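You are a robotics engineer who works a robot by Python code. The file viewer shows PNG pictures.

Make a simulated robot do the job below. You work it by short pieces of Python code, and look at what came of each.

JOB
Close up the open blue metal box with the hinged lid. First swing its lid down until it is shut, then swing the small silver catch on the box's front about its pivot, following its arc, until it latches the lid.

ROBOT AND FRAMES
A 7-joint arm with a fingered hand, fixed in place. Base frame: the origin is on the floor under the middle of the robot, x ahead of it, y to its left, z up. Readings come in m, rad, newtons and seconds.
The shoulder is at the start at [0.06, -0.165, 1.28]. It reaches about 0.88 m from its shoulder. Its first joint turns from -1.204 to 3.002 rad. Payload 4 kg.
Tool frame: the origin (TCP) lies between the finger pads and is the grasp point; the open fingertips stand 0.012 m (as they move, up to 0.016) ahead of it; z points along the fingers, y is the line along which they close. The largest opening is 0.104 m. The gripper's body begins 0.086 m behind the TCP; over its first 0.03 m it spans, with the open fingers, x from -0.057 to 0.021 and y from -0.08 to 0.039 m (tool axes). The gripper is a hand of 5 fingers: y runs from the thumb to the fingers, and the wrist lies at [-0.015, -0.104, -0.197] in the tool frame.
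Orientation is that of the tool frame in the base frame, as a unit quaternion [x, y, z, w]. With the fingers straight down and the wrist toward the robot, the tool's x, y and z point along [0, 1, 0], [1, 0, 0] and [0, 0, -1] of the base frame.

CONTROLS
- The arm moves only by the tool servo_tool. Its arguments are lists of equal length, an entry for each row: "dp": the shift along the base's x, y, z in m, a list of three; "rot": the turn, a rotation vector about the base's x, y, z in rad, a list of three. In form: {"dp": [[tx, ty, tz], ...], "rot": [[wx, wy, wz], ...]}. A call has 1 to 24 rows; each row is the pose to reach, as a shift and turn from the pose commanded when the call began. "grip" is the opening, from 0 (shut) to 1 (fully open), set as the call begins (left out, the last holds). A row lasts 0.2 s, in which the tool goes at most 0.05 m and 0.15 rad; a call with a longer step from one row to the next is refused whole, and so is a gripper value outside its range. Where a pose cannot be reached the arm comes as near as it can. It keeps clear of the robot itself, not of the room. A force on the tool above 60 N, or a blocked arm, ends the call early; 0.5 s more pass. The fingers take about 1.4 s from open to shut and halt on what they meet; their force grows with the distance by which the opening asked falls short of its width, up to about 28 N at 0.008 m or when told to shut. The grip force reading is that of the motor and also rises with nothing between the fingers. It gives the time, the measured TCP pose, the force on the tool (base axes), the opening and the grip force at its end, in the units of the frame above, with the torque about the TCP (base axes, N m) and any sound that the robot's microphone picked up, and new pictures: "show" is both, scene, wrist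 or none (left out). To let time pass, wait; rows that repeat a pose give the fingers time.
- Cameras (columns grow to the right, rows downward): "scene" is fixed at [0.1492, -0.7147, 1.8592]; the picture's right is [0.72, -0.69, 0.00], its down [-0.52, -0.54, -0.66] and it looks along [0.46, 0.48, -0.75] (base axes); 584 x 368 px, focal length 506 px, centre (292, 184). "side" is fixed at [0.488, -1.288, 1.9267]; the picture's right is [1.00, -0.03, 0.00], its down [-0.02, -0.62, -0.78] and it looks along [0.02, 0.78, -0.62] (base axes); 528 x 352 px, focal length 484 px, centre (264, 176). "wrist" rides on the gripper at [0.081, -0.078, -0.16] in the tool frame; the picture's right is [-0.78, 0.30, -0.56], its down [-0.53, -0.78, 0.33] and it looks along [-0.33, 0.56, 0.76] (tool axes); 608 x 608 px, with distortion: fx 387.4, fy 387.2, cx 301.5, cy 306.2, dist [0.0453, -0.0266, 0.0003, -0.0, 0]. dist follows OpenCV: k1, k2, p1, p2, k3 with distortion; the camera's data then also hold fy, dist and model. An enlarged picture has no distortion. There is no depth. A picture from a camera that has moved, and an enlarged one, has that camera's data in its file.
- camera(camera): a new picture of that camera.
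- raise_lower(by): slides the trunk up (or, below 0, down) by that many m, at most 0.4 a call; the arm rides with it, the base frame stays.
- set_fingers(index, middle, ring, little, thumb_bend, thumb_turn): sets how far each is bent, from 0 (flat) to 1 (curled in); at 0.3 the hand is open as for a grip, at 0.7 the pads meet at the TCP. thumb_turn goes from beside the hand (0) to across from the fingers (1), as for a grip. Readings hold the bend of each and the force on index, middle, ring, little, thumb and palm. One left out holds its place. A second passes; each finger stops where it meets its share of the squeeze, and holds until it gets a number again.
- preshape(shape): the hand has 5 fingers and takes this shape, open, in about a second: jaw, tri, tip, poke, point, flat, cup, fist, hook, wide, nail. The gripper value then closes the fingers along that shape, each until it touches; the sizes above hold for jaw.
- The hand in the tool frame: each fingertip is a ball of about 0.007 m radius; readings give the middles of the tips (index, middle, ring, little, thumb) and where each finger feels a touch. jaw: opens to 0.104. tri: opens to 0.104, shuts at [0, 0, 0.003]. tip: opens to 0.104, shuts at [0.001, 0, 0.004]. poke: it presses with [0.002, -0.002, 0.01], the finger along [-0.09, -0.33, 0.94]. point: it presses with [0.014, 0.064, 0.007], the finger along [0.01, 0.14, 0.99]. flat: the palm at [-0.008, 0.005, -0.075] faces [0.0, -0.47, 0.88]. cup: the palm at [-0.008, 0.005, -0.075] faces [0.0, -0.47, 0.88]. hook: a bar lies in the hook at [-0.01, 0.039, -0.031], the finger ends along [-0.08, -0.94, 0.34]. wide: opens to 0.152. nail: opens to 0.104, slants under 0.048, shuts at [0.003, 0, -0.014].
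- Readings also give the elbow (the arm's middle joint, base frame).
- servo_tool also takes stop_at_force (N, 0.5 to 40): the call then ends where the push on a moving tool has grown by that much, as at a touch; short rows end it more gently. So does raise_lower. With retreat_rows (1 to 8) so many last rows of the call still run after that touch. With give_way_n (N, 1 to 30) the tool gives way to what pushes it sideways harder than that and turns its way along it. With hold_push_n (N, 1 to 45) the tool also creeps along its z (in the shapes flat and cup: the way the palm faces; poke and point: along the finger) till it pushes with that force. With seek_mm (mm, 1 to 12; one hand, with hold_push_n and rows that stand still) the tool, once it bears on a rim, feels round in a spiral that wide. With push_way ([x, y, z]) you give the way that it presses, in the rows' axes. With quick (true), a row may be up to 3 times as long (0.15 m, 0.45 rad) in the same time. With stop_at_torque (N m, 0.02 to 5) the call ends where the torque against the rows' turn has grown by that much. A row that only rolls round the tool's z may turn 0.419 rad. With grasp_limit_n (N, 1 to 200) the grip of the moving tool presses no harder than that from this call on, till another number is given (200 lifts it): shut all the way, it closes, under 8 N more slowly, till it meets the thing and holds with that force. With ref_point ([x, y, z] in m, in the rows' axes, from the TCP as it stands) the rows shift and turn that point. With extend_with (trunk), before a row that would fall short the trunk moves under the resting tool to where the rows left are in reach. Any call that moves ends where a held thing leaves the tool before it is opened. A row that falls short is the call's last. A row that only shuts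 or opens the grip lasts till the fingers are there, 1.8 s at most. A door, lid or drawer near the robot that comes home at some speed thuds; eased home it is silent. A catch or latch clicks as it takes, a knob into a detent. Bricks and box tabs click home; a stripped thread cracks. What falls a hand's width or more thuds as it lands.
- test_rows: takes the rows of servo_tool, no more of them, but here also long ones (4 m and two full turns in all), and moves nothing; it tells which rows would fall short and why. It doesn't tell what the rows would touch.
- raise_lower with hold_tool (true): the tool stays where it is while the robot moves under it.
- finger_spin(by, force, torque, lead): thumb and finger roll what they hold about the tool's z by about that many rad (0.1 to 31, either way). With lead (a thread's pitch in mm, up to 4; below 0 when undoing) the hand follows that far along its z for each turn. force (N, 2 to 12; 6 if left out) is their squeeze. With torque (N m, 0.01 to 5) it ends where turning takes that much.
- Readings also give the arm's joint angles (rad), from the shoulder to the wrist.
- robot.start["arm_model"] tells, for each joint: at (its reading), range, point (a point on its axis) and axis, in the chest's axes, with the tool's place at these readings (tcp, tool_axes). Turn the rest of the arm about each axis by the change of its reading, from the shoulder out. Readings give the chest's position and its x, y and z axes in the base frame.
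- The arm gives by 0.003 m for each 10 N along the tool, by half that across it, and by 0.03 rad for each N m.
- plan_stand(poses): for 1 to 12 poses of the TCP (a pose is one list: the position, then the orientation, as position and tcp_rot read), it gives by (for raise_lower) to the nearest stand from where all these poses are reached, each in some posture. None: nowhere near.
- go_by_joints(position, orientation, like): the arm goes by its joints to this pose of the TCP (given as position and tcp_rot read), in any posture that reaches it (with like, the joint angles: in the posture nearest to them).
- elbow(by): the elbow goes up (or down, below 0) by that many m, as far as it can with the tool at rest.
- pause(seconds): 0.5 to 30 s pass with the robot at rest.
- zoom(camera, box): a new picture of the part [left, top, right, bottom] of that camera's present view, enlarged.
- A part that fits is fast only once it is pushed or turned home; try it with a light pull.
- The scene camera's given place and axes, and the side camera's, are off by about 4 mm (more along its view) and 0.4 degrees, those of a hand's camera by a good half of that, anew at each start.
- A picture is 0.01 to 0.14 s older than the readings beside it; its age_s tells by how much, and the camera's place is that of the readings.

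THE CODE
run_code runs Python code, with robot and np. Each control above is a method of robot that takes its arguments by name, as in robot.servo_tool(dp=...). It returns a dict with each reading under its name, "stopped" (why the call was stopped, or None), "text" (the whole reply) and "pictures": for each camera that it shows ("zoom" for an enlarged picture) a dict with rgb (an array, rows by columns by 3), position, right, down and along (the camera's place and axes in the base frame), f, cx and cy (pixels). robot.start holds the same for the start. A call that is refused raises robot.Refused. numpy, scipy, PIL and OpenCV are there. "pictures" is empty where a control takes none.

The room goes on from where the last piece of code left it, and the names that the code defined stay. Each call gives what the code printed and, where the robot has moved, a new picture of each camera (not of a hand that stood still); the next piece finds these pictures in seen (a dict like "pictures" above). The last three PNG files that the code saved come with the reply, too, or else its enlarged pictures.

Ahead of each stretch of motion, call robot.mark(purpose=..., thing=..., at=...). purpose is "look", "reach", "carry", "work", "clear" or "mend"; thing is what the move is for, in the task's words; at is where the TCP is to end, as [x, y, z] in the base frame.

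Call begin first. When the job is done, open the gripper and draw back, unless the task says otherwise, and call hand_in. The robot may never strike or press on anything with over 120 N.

Request:
begin()

```text
The code runs in /workdir/runs/start0.
t: 0.0
position: [0.2216, -0.3116, 1.3708]
tcp_rot: [0.707, 0.707, 0.001, -0.001]
ft_force: [1.4, -0.3, 0.0]
torque: [-0.01, -0.02, 0.01]
opening: 0.1033
finger_force: 0.0
shape: jaw
bend: [0.3, 0.3, 0.3, 0.3, 0.3, 0.97]
finger forces: [0.0, 0.0, 0.0, 0.0, 0.0, 0.0]
fingertips: [[0.005, 0.0579, 0.0032], [-0.0113, 0.0598, 0.0035], [-0.0284, 0.0594, 0.0002], [-0.0429, 0.0572, -0.0203], [-0.0004, -0.0588, 0.002]]
joint angles: [1.178, 2.014, -0.052, 2.206, -0.953, 1.728, -2.592]
elbow: [-0.0685, -0.471, 1.3537]
trunk travel left (down, up): [-0.775, 0.135]
chest position: [-0.001, -0.0047, 1.2805]
chest axes: [[1.0, -0.0004, 0.0001], [0.0004, 1.0, 0.0036], [-0.0002, -0.0036, 1.0]]
at 0 s; pictures: scene, wrist, side
```

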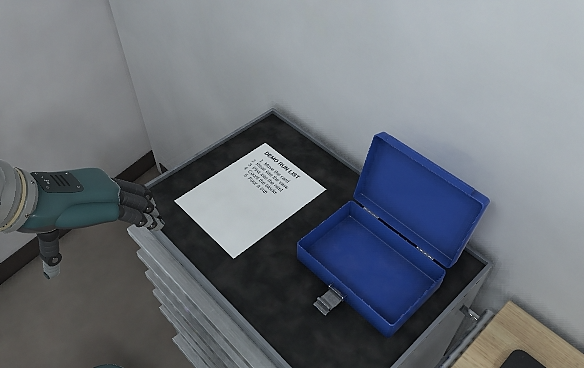

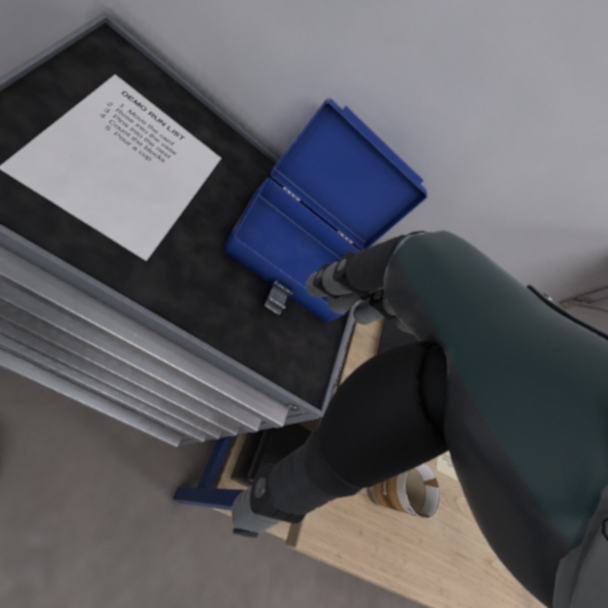

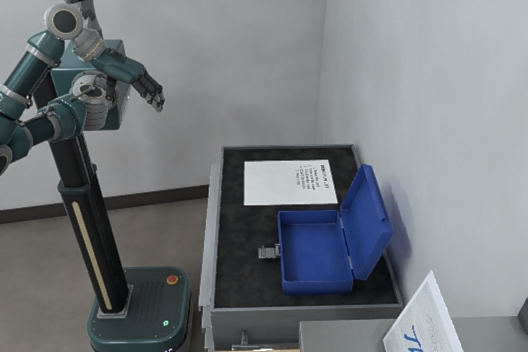

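```python
from PIL import Image
import json
print(robot.start.keys())
print(robot.start['arm_model'])
for k,v in robot.start['pictures'].items():
    print(k,{a:b for a,b in v.items() if a!='rgb'})
P0=robot.start['pictures']
z1=robot.zoom(camera='scene',box=[280,120,500,345])
z2=robot.zoom(camera='side',box=[240,150,410,310])
z3=robot.zoom(camera='wrist',box=[210,90,440,330])
for i,z in enumerate([z1,z2,z3]):
    p=z['pictures']['zoom']
    print({a:b for a,b in p.items() if a!='rgb'},p['rgb'].shape)
    Image.fromarray(p['rgb']).save(f'z{i}.png')
```

```text
dict_keys(['stopped', 'text', 't', 'position', 'tcp_rot', 'ft_force', 'torque', 'opening', 'finger_force', 'shape', 'bend', 'finger forces', 'fingertips', 'joint angles', 'elbow', 'trunk travel left (down, up)', 'chest position', 'chest axes', 'pictures', 'arm_model'])
{'at': [1.17775, 2.01481, -0.05288, 2.20592, -0.95312, 1.72823, -2.59251], 'range': [[-1.15192, 2.96706], [-0.40143, 2.56563], [-2.56563, 2.56563], [0.03491, 2.51327], [-2.86234, 2.86234], [-2.00713, 2.00713], [-3.00197, 3.00197]], 'point': [[0.0602, -0.0904, 0.0002], [0.0602, -0.1604, 0.0005], [0.0197, -0.2524, 0.0176], [-0.0662, -0.4676, 0.0756], [-0.0082, -0.4291, 0.1534], [0.1178, -0.3161, 0.2901], [0.1508, -0.3164, 0.2462]], 'axis': [[0.0, -1.0, 0.0036], [-0.3832, -0.0033, -0.9237], [-0.3968, -0.9024, 0.1679], [-0.8126, 0.4304, 0.3929], [0.579, 0.5197, 0.6283], [-0.4166, 0.8509, -0.3199], [0.6015, -0.0059, -0.7989]], 'slides': [False, False, False, False, False, False, False], 'tcp': [0.2221, -0.3025, 0.0927], 'tool_axes': [[0.0004, 1.0, -0.0071], [1.0, -0.0004, -0.0004], [-0.0004, -0.0071, -1.0]]}
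scene {'position': array([ 0.1492, -0.7147,  1.8592]), 'right': array([ 0.7231, -0.6908,  0.    ]), 'down': array([-0.5169, -0.541 , -0.6634]), 'along': array([ 0.4583,  0.4797, -0.7483]), 'f': 505.5, 'cx': 292.0, 'cy': 184.0, 'age_s': 0.049}
wrist {'position': array([ 0.1436, -0.2321,  1.5309]), 'right': array([ 0.2963, -0.7771,  0.5553]), 'down': array([-0.7776, -0.5338, -0.3322]), 'along': array([ 0.5545, -0.3334, -0.7624]), 'f': 387.4, 'cx': 301.5, 'cy': 306.2, 'fy': 387.2, 'dist': array([ 0.0453, -0.0266,  0.0003, -0.    ,  0.    ]), 'model': 'radial', 'age_s': 0.03}
side {'position': array([ 0.488 , -1.288 ,  1.9267]), 'right': array([ 0.9997, -0.026 ,  0.    ]), 'down': array([-0.0161, -0.6212, -0.7835]), 'along': array([ 0.0203,  0.7832, -0.6215]), 'f': 483.6, 'cx': 264.0, 'cy': 176.0, 'age_s': 0.043}
{'position': array([ 0.1492, -0.7147,  1.8592]), 'right': array([ 0.7231, -0.6908,  0.    ]), 'down': array([-0.5169, -0.541 , -0.6634]), 'along': array([ 0.4583,  0.4797, -0.7483]), 'f': 826.8, 'cx': 131.7, 'cy': 104.7, 'age_s': 0.049} (368, 584, 3)
{'position': array([ 0.488 , -1.288 ,  1.9267]), 'right': array([ 0.9997, -0.026 ,  0.    ]), 'down': array([-0.0161, -0.6212, -0.7835]), 'along': array([ 0.0203,  0.7832, -0.6215]), 'f': 1063.8, 'cx': 129.8, 'cy': 57.2, 'age_s': 0.043} (352, 528, 3)
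{'position': array([ 0.1436, -0.2321,  1.5309]), 'right': array([ 0.2963, -0.7771,  0.5553]), 'down': array([-0.7776, -0.5338, -0.3322]), 'along': array([ 0.5545, -0.3334, -0.7624]), 'f': 990.9, 'cx': 244.5, 'cy': 547.0, 'age_s': 0.03} (608, 608, 3)
at 0 s; pictures: z0.png, z1.png, z2.png
```

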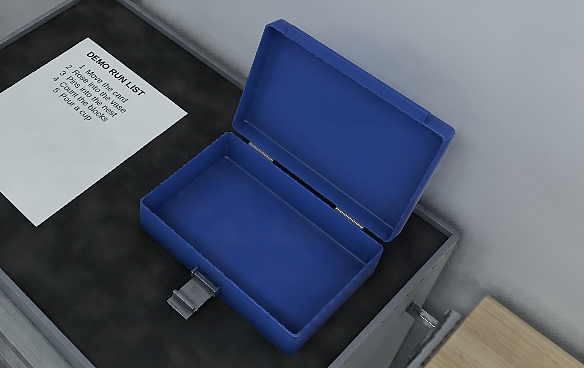

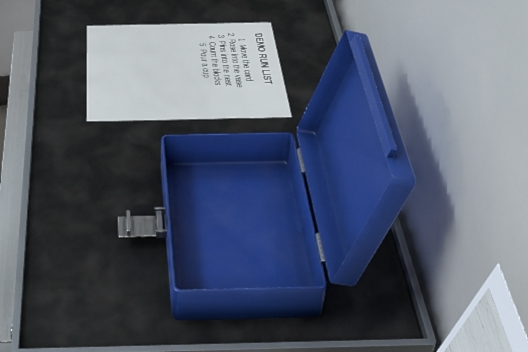

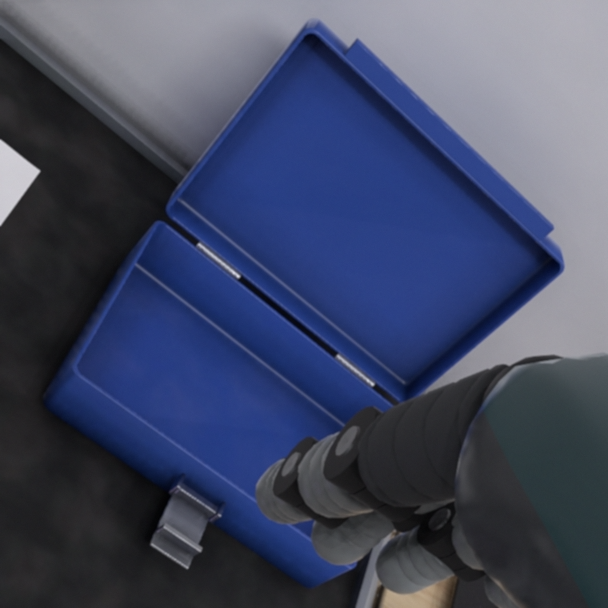

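```python
Z={}
def zoom(name,cam,box,scale=1):
    p=robot.zoom(camera=cam,box=box)['pictures']['zoom']
    Z[name]=p
    im=Image.fromarray(p['rgb'])
    if scale!=1: im=im.resize((int(im.width*scale),int(im.height*scale)),Image.LANCZOS)
    im.save(name+'.png')
    print(name,p['f'],p['cx'],p['cy'],p['rgb'].shape)
    return p
Z['s0']=z1['pictures']['zoom'];Z['d0']=z2['pictures']['zoom'];Z['w0']=z3['pictures']['zoom']
zoom('sc','scene',[295,275,365,320],2)
zoom('dc','side',[245,233,305,273],2)
zoom('wc','wrist',[250,265,310,325],1.5)
```

```text
sc 4134.2 -18.8 -744.2 (368, 584, 3)
dc 4255.3 167.2 -501.6 (352, 528, 3)
wc 3925.0 521.4 417.1 (608, 608, 3)
at 0 s; pictures: sc.png, dc.png, wc.png
```

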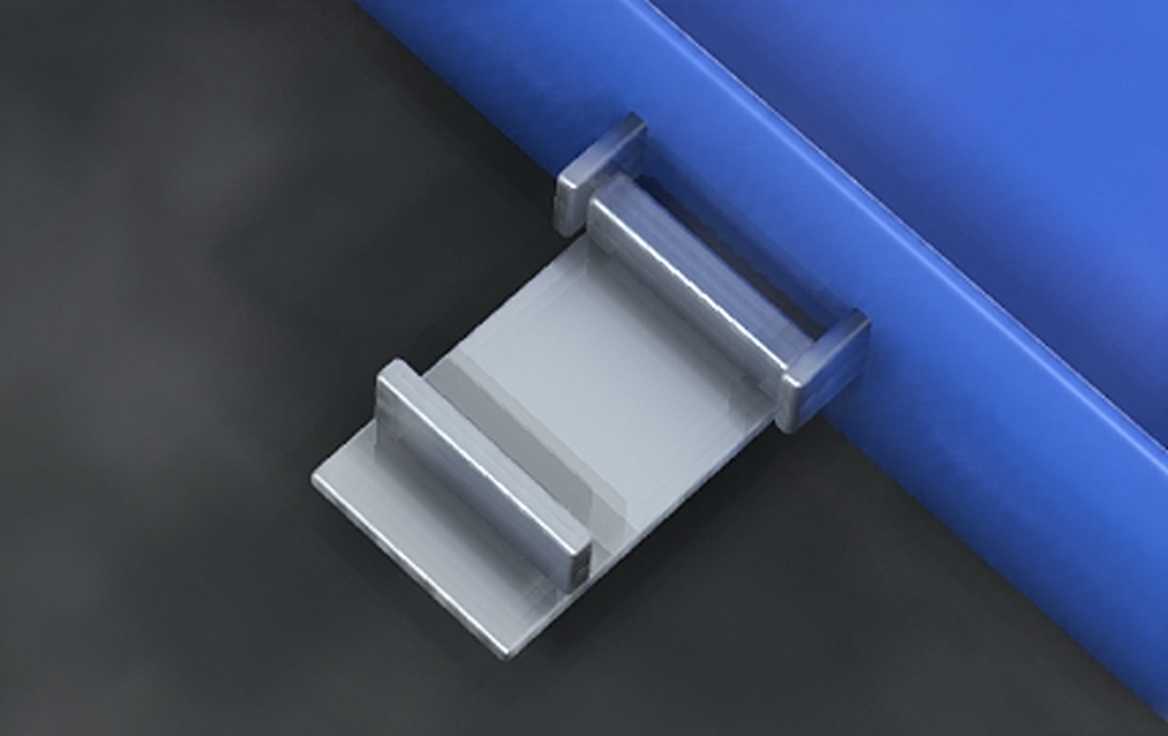

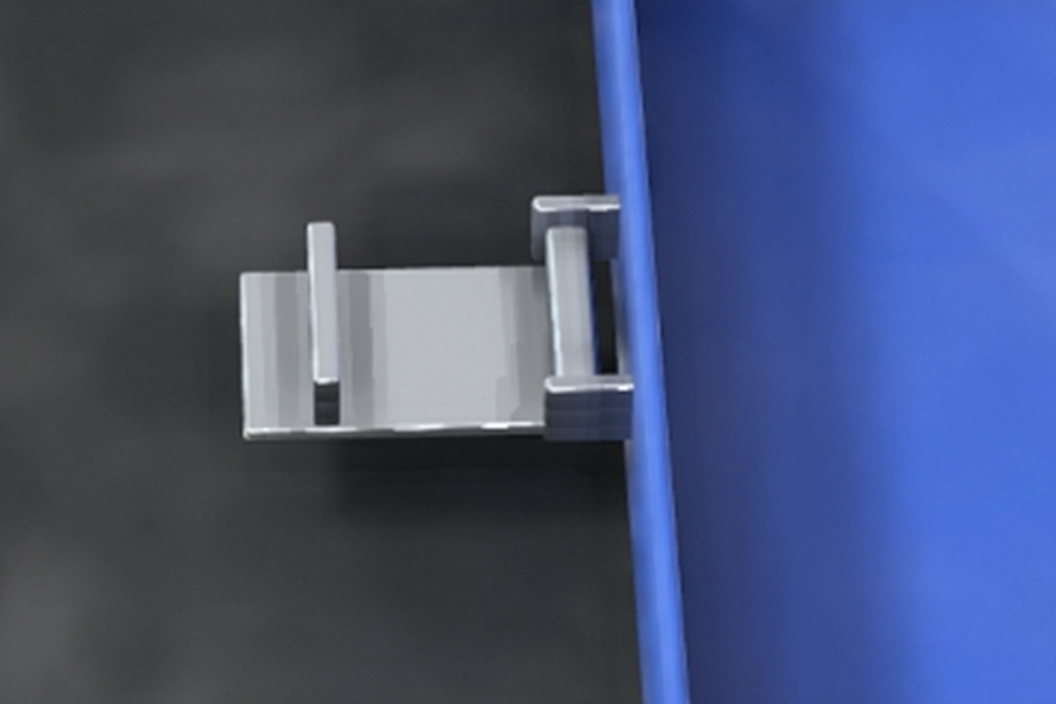

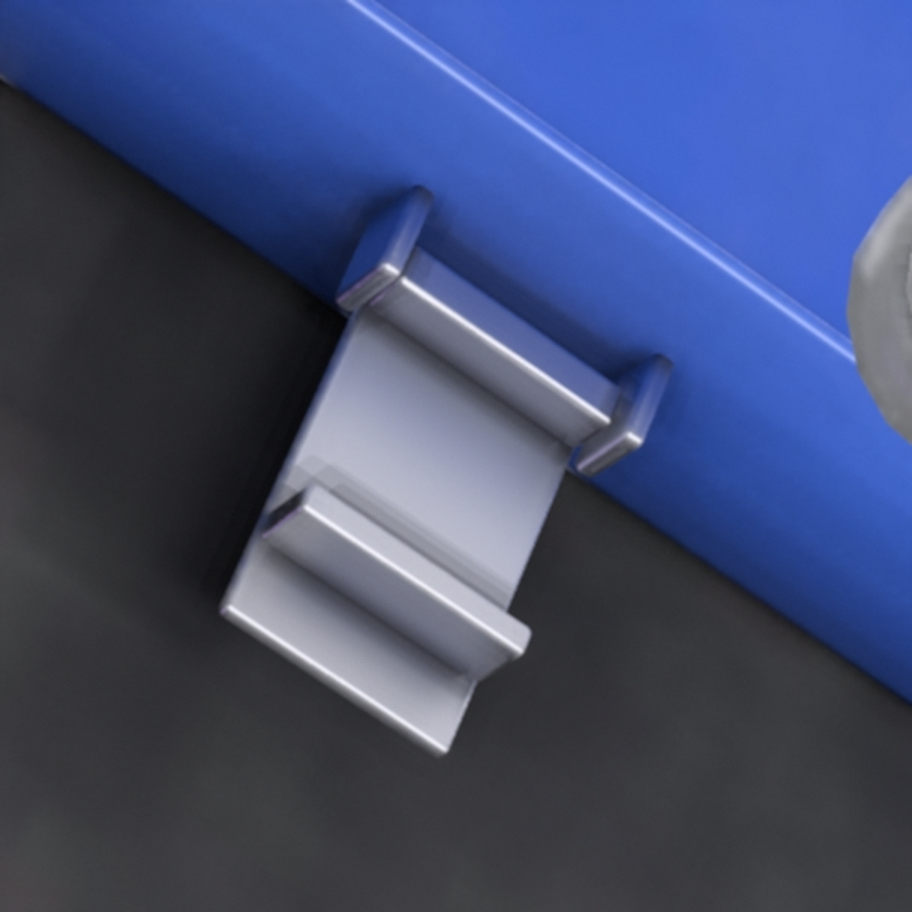

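```python
zoom('sl','scene',[345,120,505,280],2.5)
zoom('dl','side',[325,155,415,290],2.5)
zoom('wl','wrist',[260,90,440,270],1.5)
```

```text
sl 1162.7 -13.9 147.2 (368, 584, 3)
dl 1260.8 -12.4 54.8 (352, 528, 3)
wl 1314.2 140.7 727.9 (608, 608, 3)
at 0 s; pictures: sl.png, dl.png, wl.png
```

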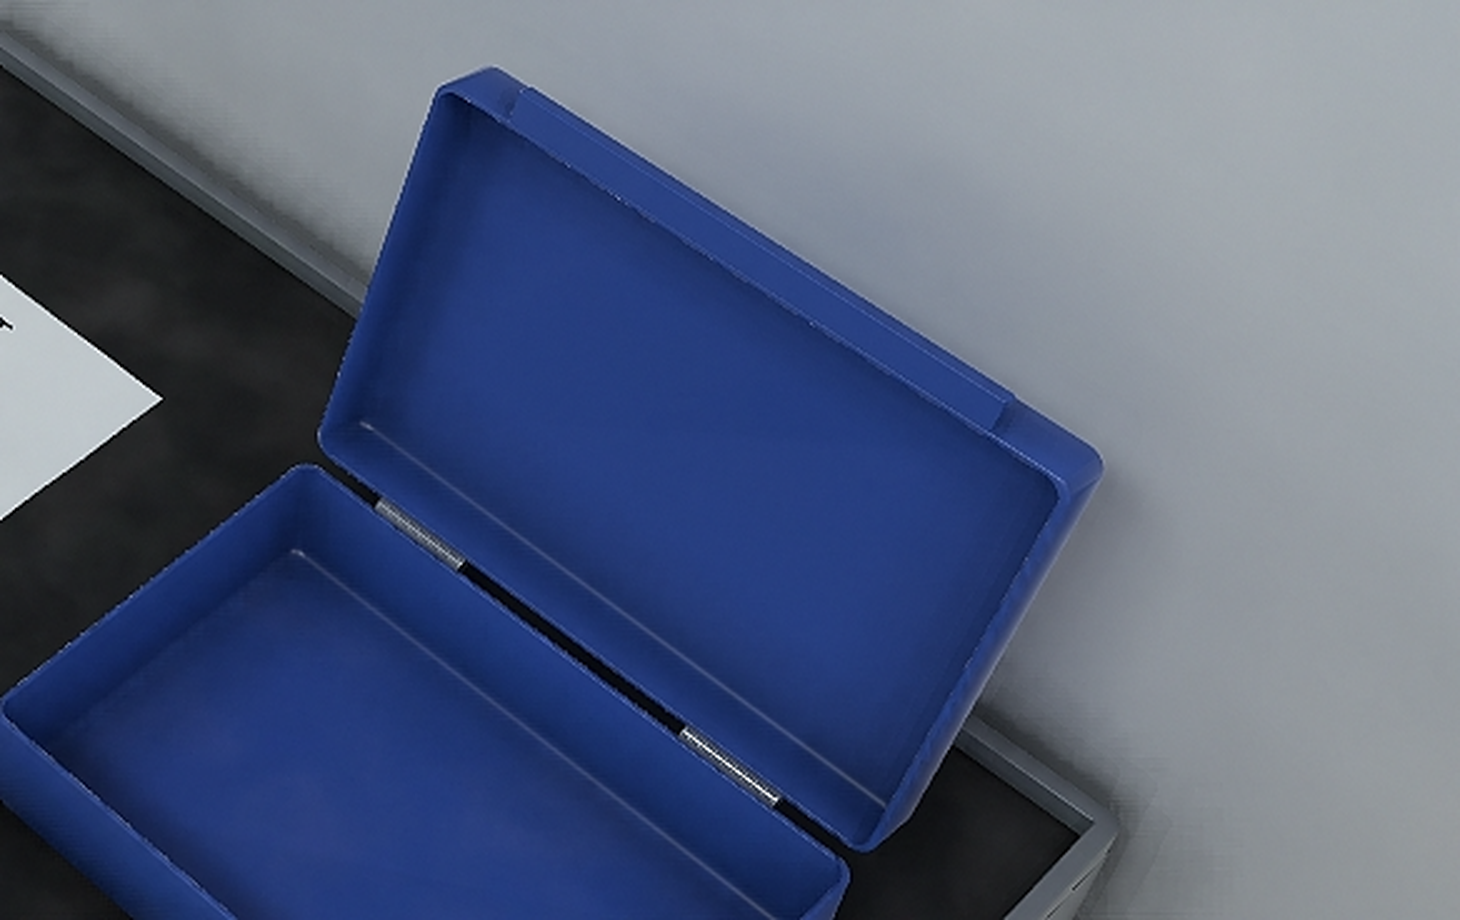

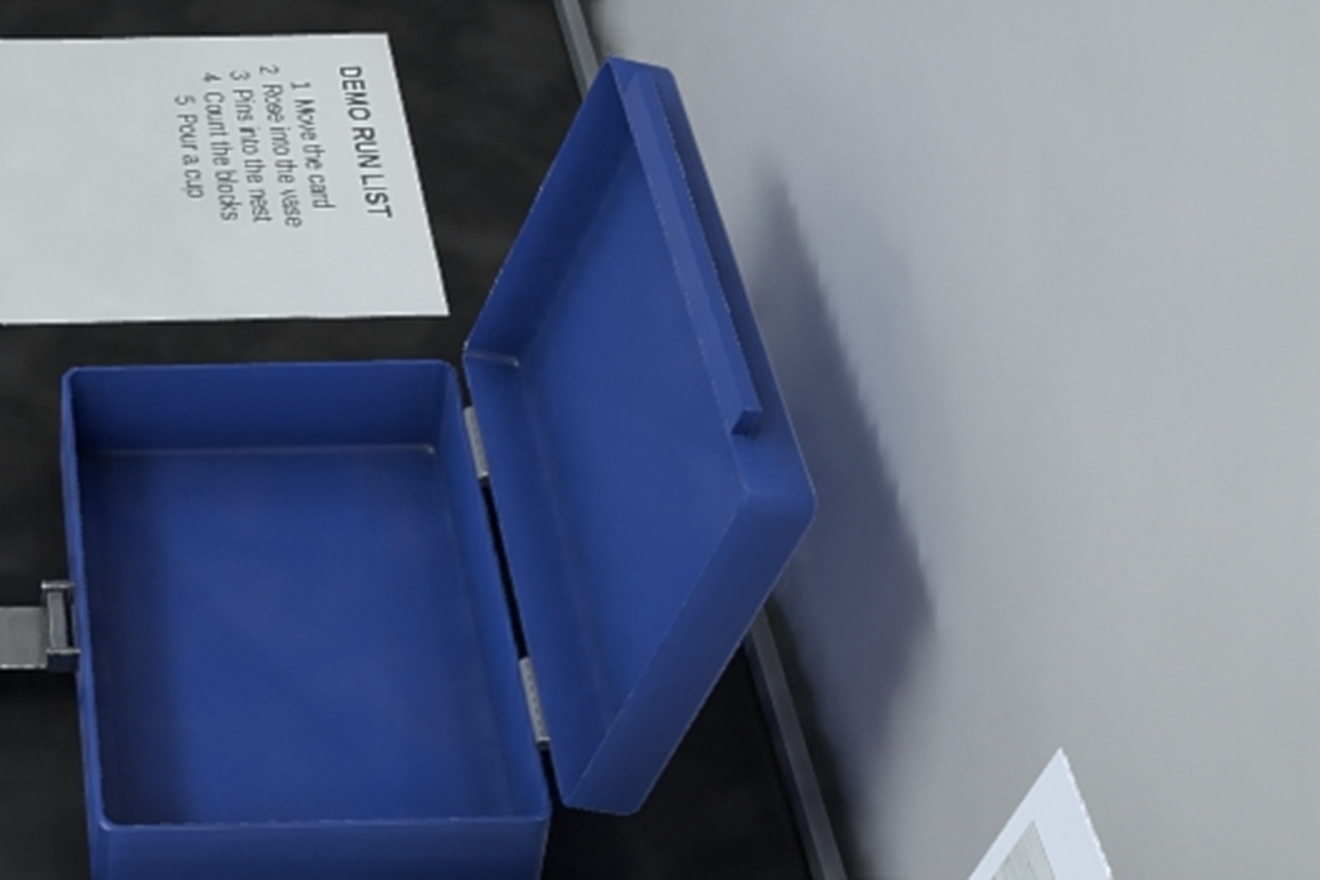

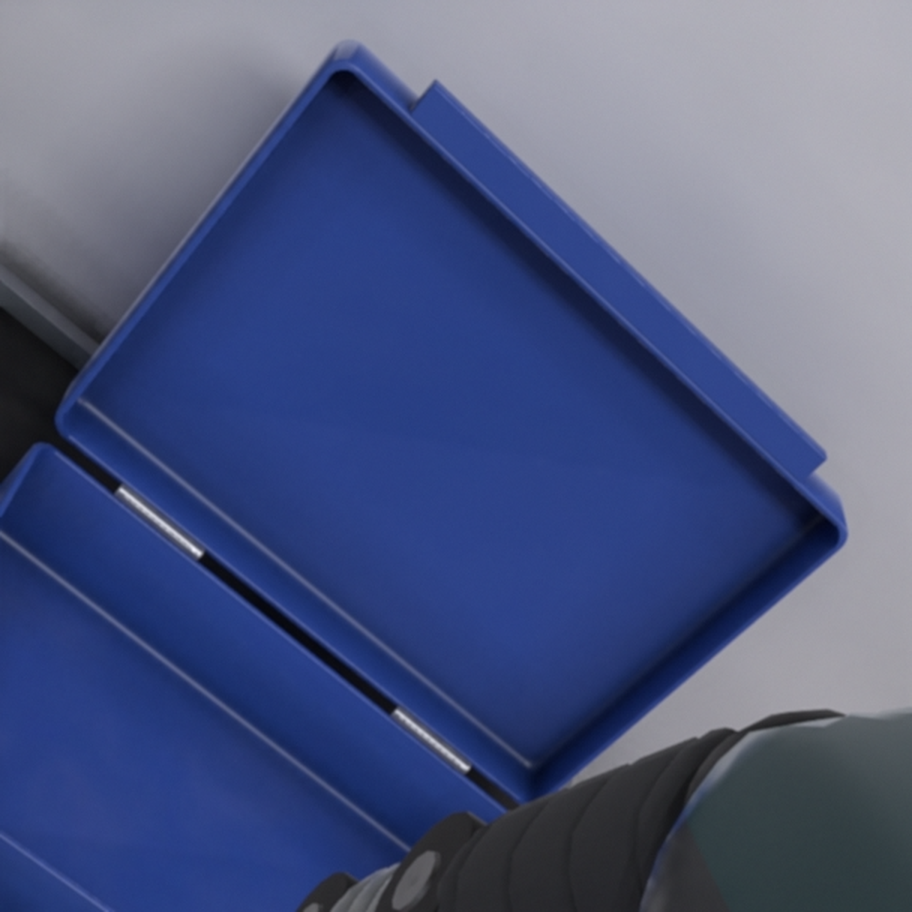

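```python
SC={'sc':2,'dc':2,'wc':1.5,'sl':2.5,'dl':2.5,'wl':1.5,'s0':1,'d0':1,'w0':1}
def ray(p,u,v,s=1):
    u=(u+.5)/s-.5; v=(v+.5)/s-.5
    d=p['along']+p['right']*(u-p['cx'])/p['f']+p['down']*(v-p['cy'])/p['f']
    return np.array(p['position']),d/np.linalg.norm(d)
def tri(obs):
    A=np.zeros((3,3));b=np.zeros(3);rs=[]
    for n,u,v in obs:
        o,d=ray(Z[n],u,v,SC[n]);M=np.eye(3)-np.outer(d,d);A+=M;b+=M@o;rs.append((o,M))
    x=np.linalg.solve(A,b)
    return x,[round(1000*np.linalg.norm(M@(x-o)),1) for o,M in rs]
obs={
'tipL':[('sc',313,477),('dc',242,273),('wc',224,608)],
'tipR':[('sc',505,655),('dc',246,433),('wc',443,751)],
'hookL':[('sc',381,374),('dc',309,225),('wc',305,502)],
'hookR':[('sc',576,553),('dc',315,380),('wc',520,651)],
'brL':[('sc',565,181),('dc',535,203),('wc',388,270)],
'brR':[('sc',790,380),('dc',548,383),('wc',634,441)],
'brLw':[('sc',637,116),('dc',620,200),('wc',424,188)],
'brRw':[('sc',862,312),('dc',633,380),('wc',664,356)],
'h1':[('sl',379,505),('dl',469,408),('wl',119,489)],
'h2':[('sl',462,566),('dl',484,479),('wl',202,555)],
'h3':[('sl',684,733),('dl',526,659),('wl',394,712)],
'h4':[('sl',777,802),('dl',544,743),('wl',469,770)],
'lipL':[('sl',521,89),('dl',637,74),('wl',435,82)],
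'lipR':[('sl',1003,403),('dl',745,411),('wl',826,458)],
'lipR0':[('sl',992,432),('dl',733,432),('wl',808,476)],
'lidL':[('sl',441,92),('dl',611,60),('wl',342,66)],
'lidR':[('sl',1062,489),('dl',748,497),('wl',843,538)],
'lidRtop':[('sl',1103,462),('dl',814,503)],
'lidLtop':[('sl',492,68),('dl',668,70)],
'boxFL':[('s0',141,201),('d0',162,136),],
'boxFR':[('s0',295,336),('d0',172,290),],
'boxBL':[('sl',305,465),('dl',449,364),('wl',43,445)],
'boxBR':[('sl',848,872),('dl',548,812)],
'paper':[('sl',162,399),('dl',448,316),('w0',40,171)],
'paper2':[('s0',87,38),('d0',271,22)],
'paper3':[('s0',36,226),('d0',86,121)],
}
PT={}
for k,o in obs.items():
    x,r=tri(o);PT[k]=x;print(k,x.round(4),r)
```

```text
tipL [ 0.4992 -0.4055  0.9846] [np.float64(3.4), np.float64(2.8), np.float64(0.6)]
tipR [ 0.4993 -0.4368  0.9843] [np.float64(3.4), np.float64(3.0), np.float64(0.4)]
hookL [ 0.5097 -0.4058  0.9955] [np.float64(3.6), np.float64(3.4), np.float64(0.4)]
hookR [ 0.5096 -0.4369  0.9953] [np.float64(3.5), np.float64(3.1), np.float64(0.6)]
brL [ 0.5433 -0.4032  0.9963] [np.float64(3.5), np.float64(3.1), np.float64(0.6)]
brR [ 0.5432 -0.4395  0.9965] [np.float64(3.4), np.float64(2.7), np.float64(0.7)]
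brLw [ 0.5559 -0.4031  0.9964] [np.float64(3.4), np.float64(3.0), np.float64(0.5)]
brRw [ 0.5559 -0.4391  0.9965] [np.float64(3.3), np.float64(3.0), np.float64(0.5)]
h1 [ 0.7232 -0.3321  1.0208] [np.float64(2.8), np.float64(2.0), np.float64(1.1)]
h2 [ 0.7237 -0.3721  1.0201] [np.float64(3.1), np.float64(2.7), np.float64(0.6)]
h3 [ 0.7236 -0.4716  1.02  ] [np.float64(2.5), np.float64(1.3), np.float64(1.3)]
h4 [ 0.7238 -0.5118  1.0198] [np.float64(2.7), np.float64(2.0), np.float64(0.7)]
lipL [ 0.7726 -0.3274  1.1936] [np.float64(3.5), np.float64(3.6), np.float64(0.9)]
lipR [ 0.7722 -0.5157  1.1927] [np.float64(2.2), np.float64(2.5), np.float64(0.4)]
lipR0 [ 0.7693 -0.5166  1.1839] [np.float64(1.3), np.float64(2.5), np.float64(1.3)]
lidL [ 0.768  -0.3005  1.1787] [np.float64(2.0), np.float64(1.8), np.float64(0.3)]
lidR [ 0.7689 -0.5431  1.1782] [np.float64(2.5), np.float64(1.6), np.float64(0.9)]
lidRtop [ 0.7905 -0.545   1.1765] [np.float64(1.2), np.float64(1.2)]
lidLtop [ 0.7899 -0.3055  1.1782] [np.float64(2.6), np.float64(2.6)]
boxFL [ 0.5567 -0.3036  1.0227] [np.float64(4.3), np.float64(4.3)]
boxFR [ 0.5558 -0.5446  1.019 ] [np.float64(4.2), np.float64(4.2)]
boxBL [ 0.7199 -0.2996  1.0171] [np.float64(3.2), np.float64(2.5), np.float64(0.8)]
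boxBR [ 0.7197 -0.5441  1.0193] [np.float64(1.7), np.float64(1.7)]
paper [ 0.7382 -0.2105  0.9654] [np.float64(4.0), np.float64(3.5), np.float64(0.9)]
paper2 [0.7362 0.     0.9706] [np.float64(2.4), np.float64(2.4)]
paper3 [ 0.4598 -0.2125  0.9686] [np.float64(4.6), np.float64(4.6)]
at 0 s; pictures: none, as the robot has not moved
```

```python
zoom('sw','scene',[80,0,330,230],2.5);SC['sw']=2.5
zoom('dw','side',[180,60,420,230],2.5);SC['dw']=2.5
zoom('sr','scene',[400,220,584,368],2.5);SC['sr']=2.5
```

```text
sw 808.9 431.2 294.4 (368, 584, 3)
dw 1001.2 189.5 240.2 (352, 528, 3)
sr 1257.0 -142.1 -89.5 (368, 584, 3)
at 0 s; pictures: sw.png, dw.png, sr.png
```

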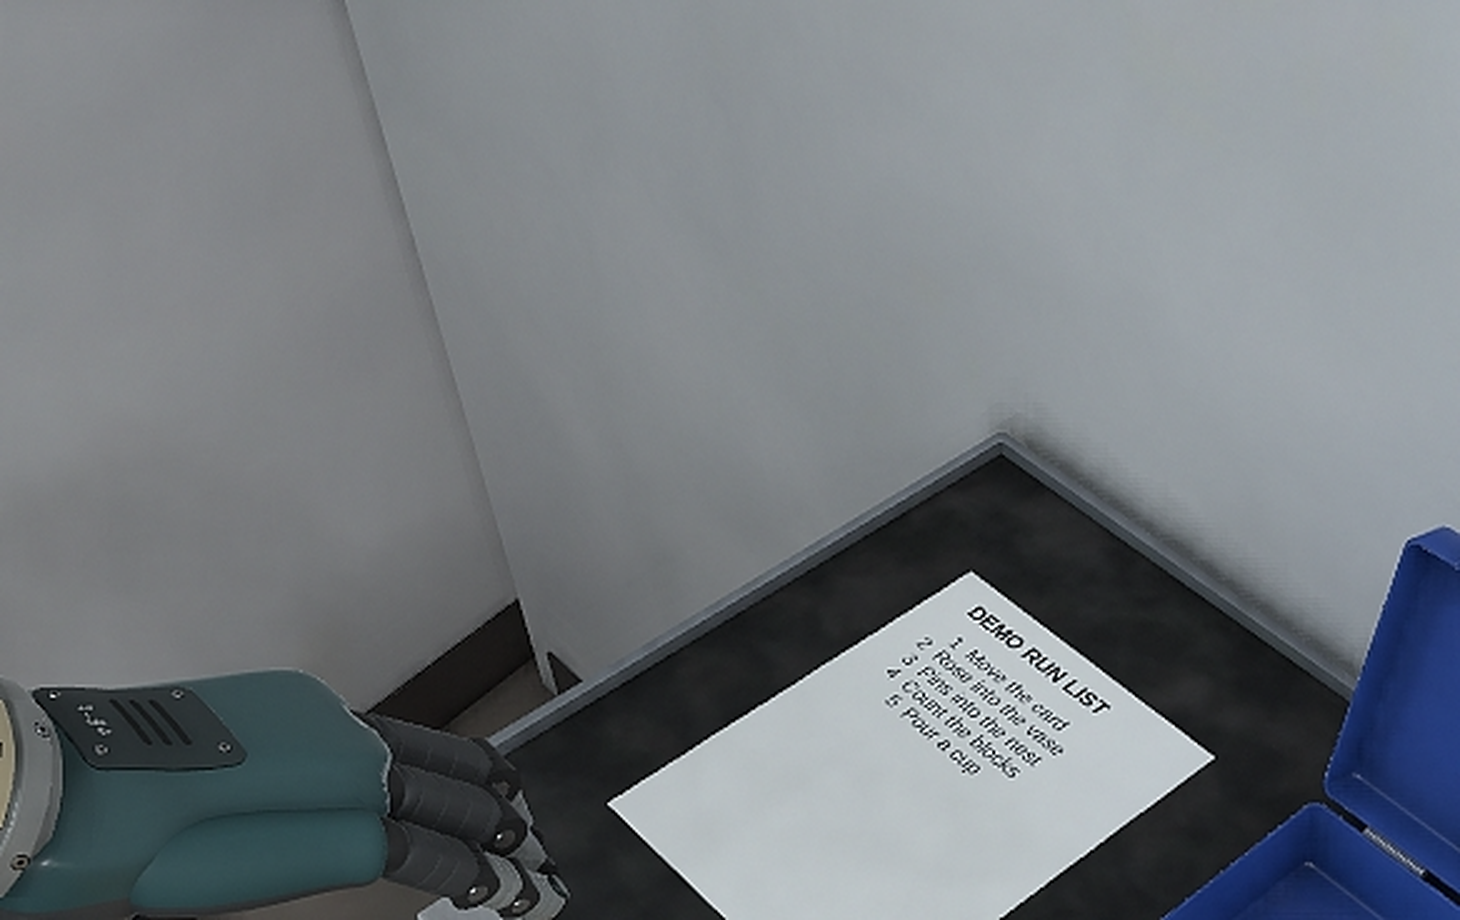

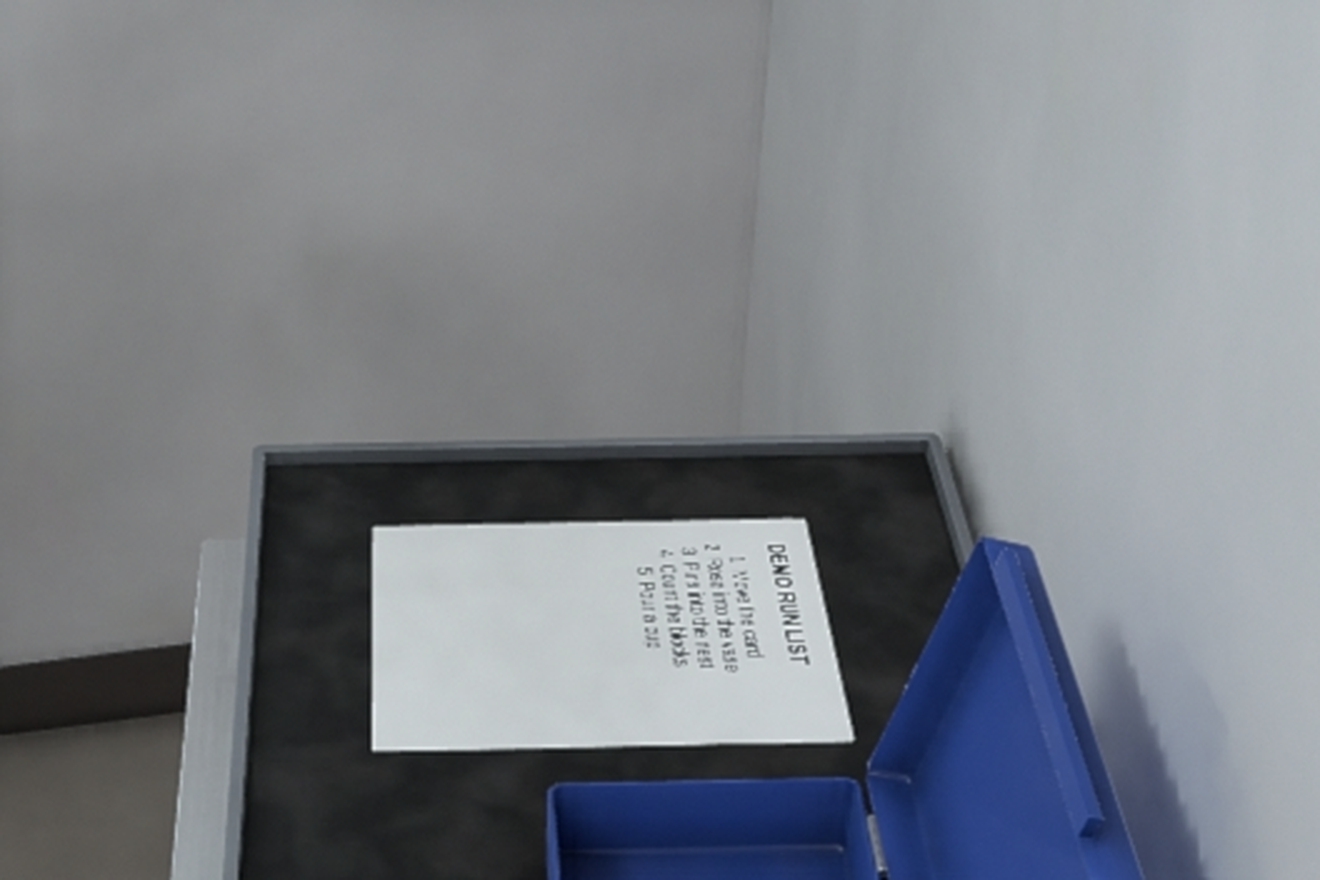

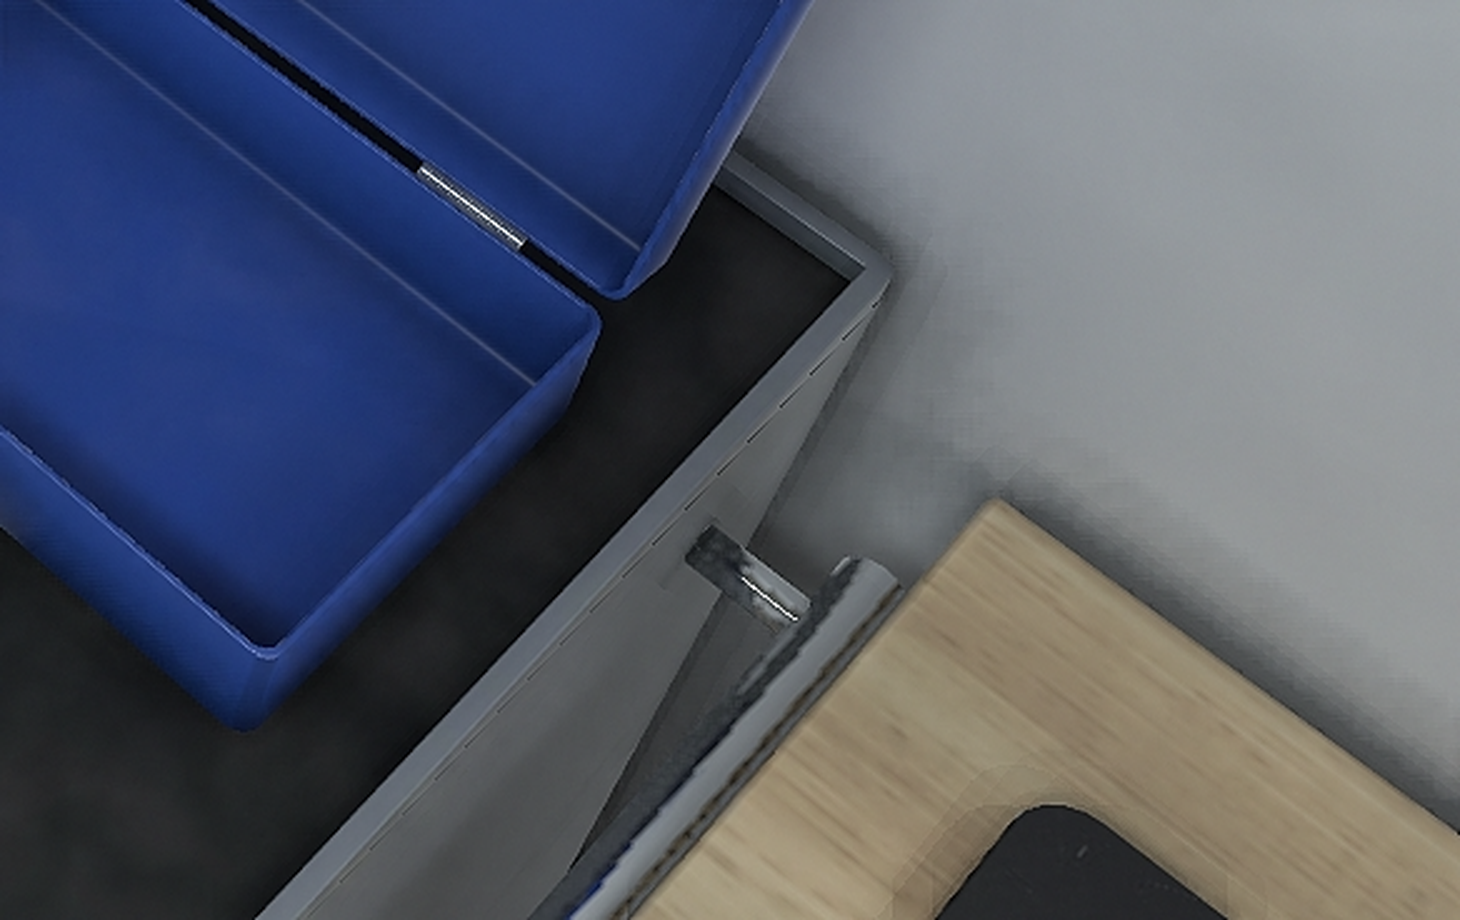

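```python
zoom('sh','scene',[0,150,190,290],2.5);SC['sh']=2.5
zoom('dh','side',[70,25,190,125],2.5);SC['dh']=2.5
zoom('dr','side',[330,240,500,352],2.5);SC['dr']=2.5
```

```text
sh 1328.8 767.5 89.4 (368, 584, 3)
dh 1702.1 735.7 531.5 (352, 528, 3)
dr 1501.9 -205.0 -194.6 (352, 528, 3)
at 0 s; pictures: sh.png, dh.png, dr.png
```

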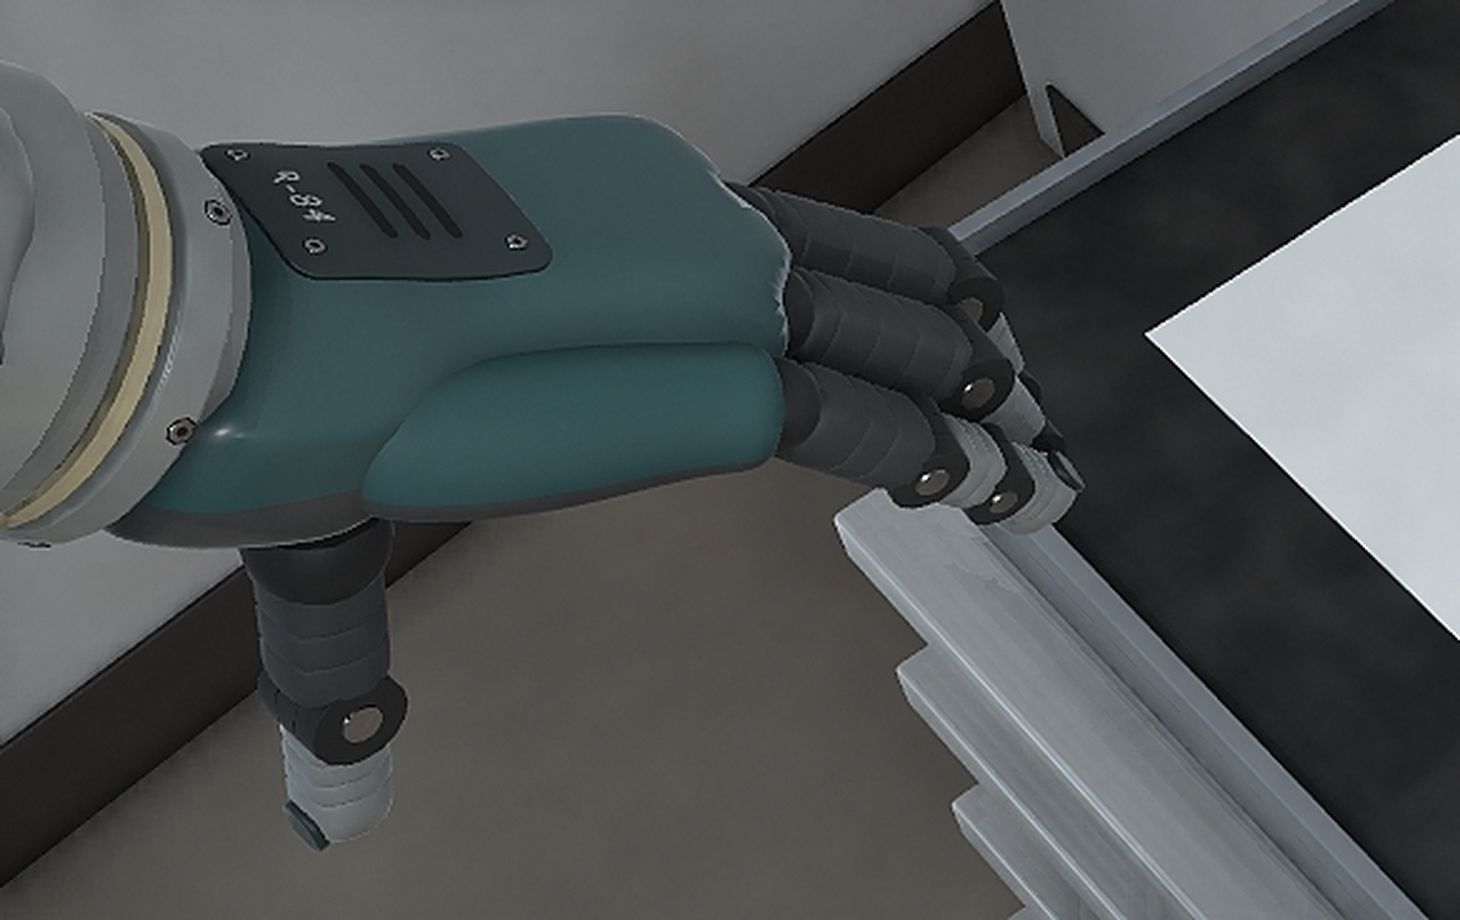

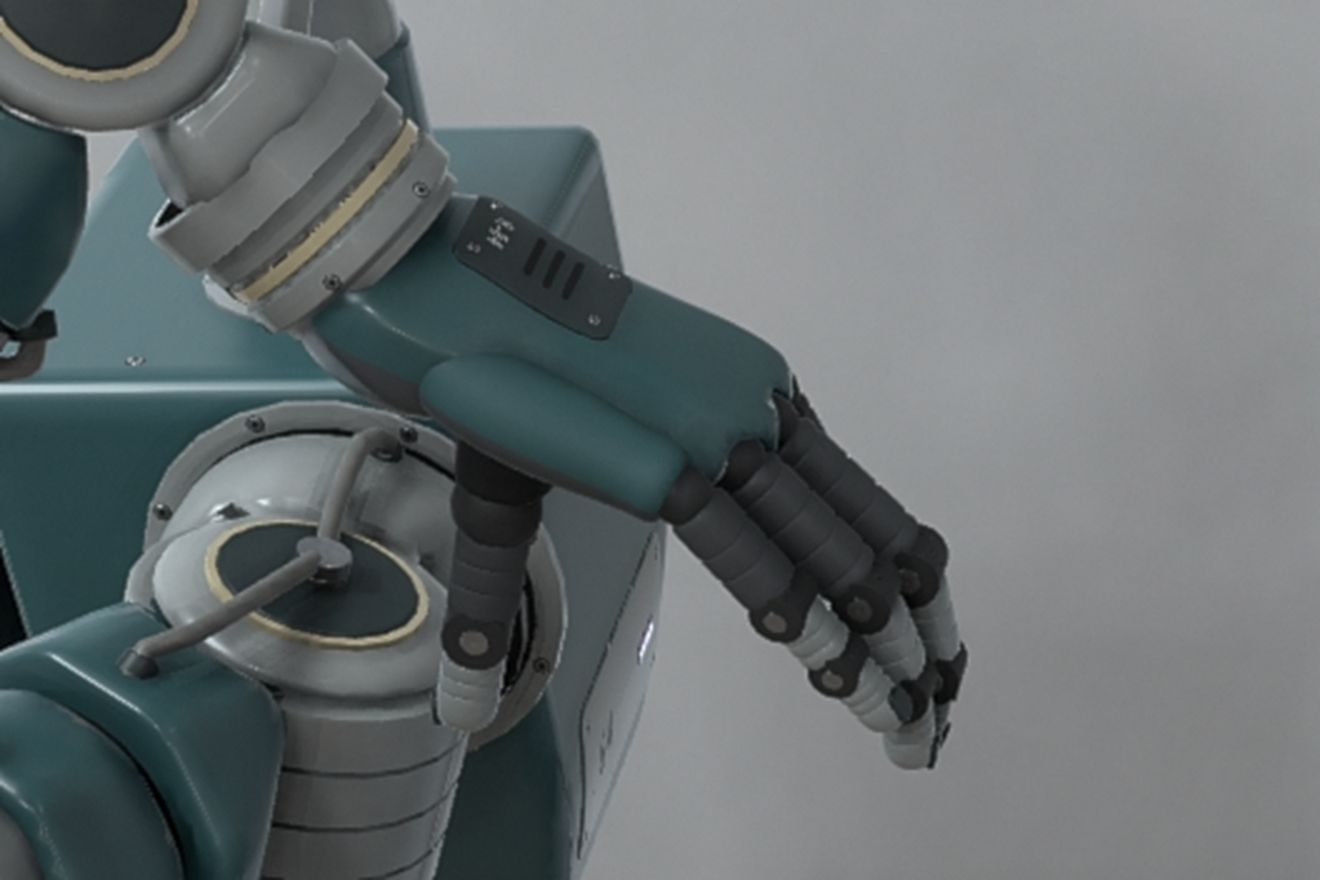

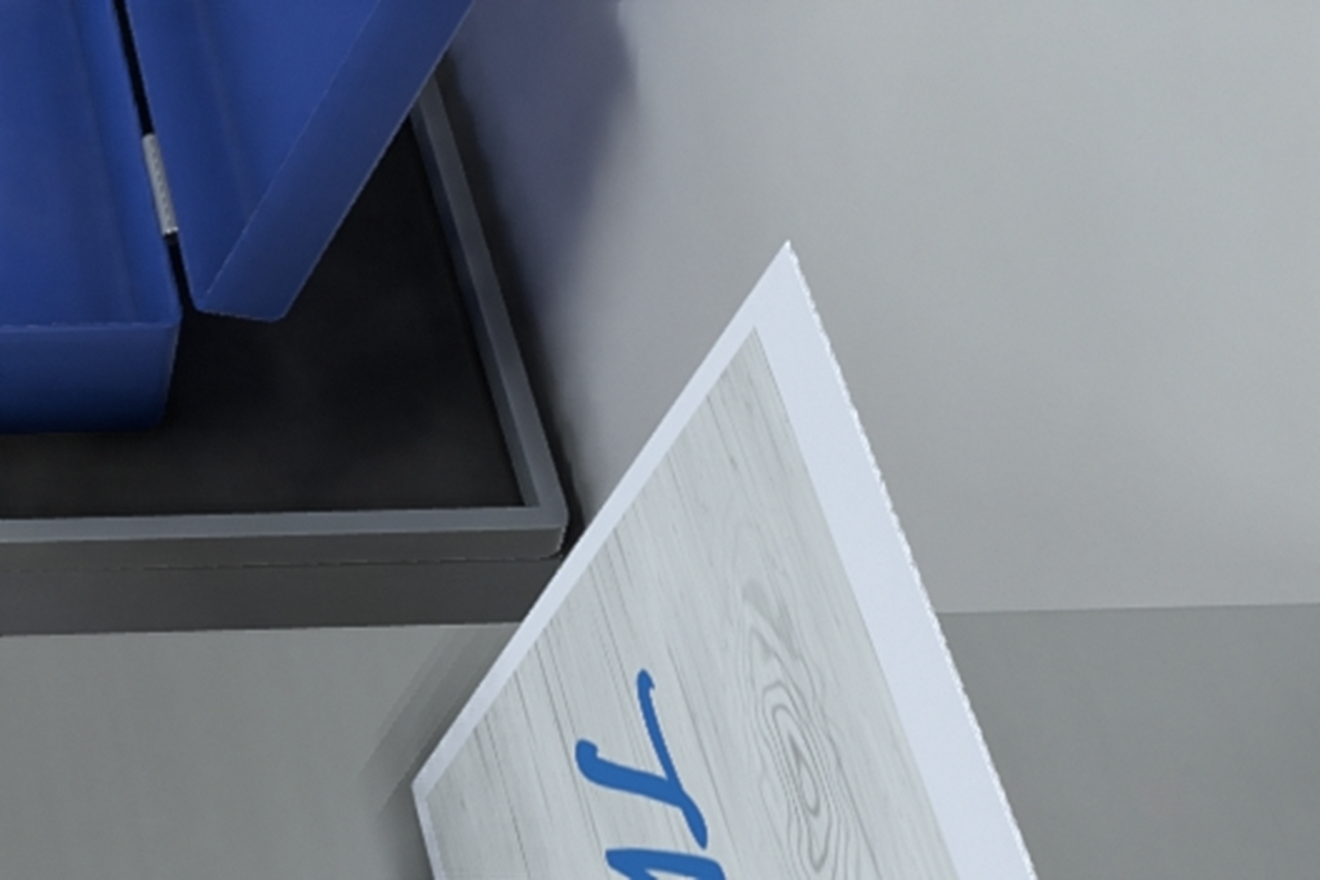

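```python
from scipy.optimize import least_squares
from scipy.spatial.transform import Rotation as Rot
zoom('wp','wrist',[0,0,280,280],1.5);SC['wp']=1.5
zoom('wt','wrist',[200,440,320,560],1.5);SC['wt']=1.5
zoom('wk','wrist',[210,290,390,470],1.5);SC['wk']=1.5
obs2=dict(obs)
for k in ['lidL','lidR','lidRtop','lidLtop','boxFL','boxFR','boxBL','boxBR']: obs2.pop(k)
obs2['cabBL']=[('sw',1001,443),('dw',928,441)]
obs2['cabBR']=[('sr',865,267),('dr',537,507)]
obs2['paper2']=[('sw',971,572),('dw',806,518)]
obs2['paper4']=[('sw',608,804),('dw',373,527)]
obs2['paper']+= [('sw',1215,757),('dw',854,742)]
for k in ['cabBL','cabBR','paper2','paper4']:
    print(k,*tri(obs2[k]))
def hit(n,u,v,z):
    o,d=ray(Z[n],u,v,SC[n]);return o+d*(z-o[2])/d[2]
print('wall foot',hit('sh',1052,152,0),hit('sh',1047,85,0.08),hit('sh',1047,85,0.1))
print('cab front',hit('dw',255,448,0.982),hit('dw',265,452,0.982),hit('dw',202,541,0.93))
o1,d1=ray(Z['sw'],345,0,2.5);_,d2=ray(Z['sw'],535,660,2.5)
o2,d3=ray(Z['dw'],772,0,2.5);_,d4=ray(Z['dw'],741,430,2.5)
n1=np.cross(d1,d2);n2=np.cross(d3,d4)
print('wall edge',np.linalg.solve([n1,n2,[0,0,1]],[n1@o1,n2@o2,0.6]))
print(tri([('sh',340,795),('dh',470,703)]))
```

```text
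wp 853.6 654.2 664.8 (608, 608, 3)
wt 1977.0 513.8 -673.5 (608, 608, 3)
wk 1311.8 308.9 55.9 (608, 608, 3)
cabBL [0.82462645 0.0672162  0.98374673] [np.float64(3.2), np.float64(3.2)]
cabBR [ 0.82884298 -0.58416146  0.97626021] [np.float64(2.5), np.float64(2.5)]
paper2 [ 0.73554434 -0.00231452  0.97329476] [np.float64(2.9), np.float64(2.9)]
paper4 [ 0.45923932 -0.00275517  0.97296895] [np.float64(4.4), np.float64(4.4)]
wall foot [0.86036248 0.98739921 0.        ] [0.86545647 0.97391964 0.08      ] [0.85740503 0.95493786 0.1       ]
cab front [0.37865637 0.06846783 0.982     ] [0.38541675 0.06371056 0.982     ] [0.34221111 0.03673776 0.93      ]
wall edge [0.83197367 0.93506417 0.6       ]
(array([ 0.16090963, -0.31244418,  1.37027054]), [np.float64(3.8), np.float64(3.8)])
at 0 s; pictures: wp.png, wt.png, wk.png
```

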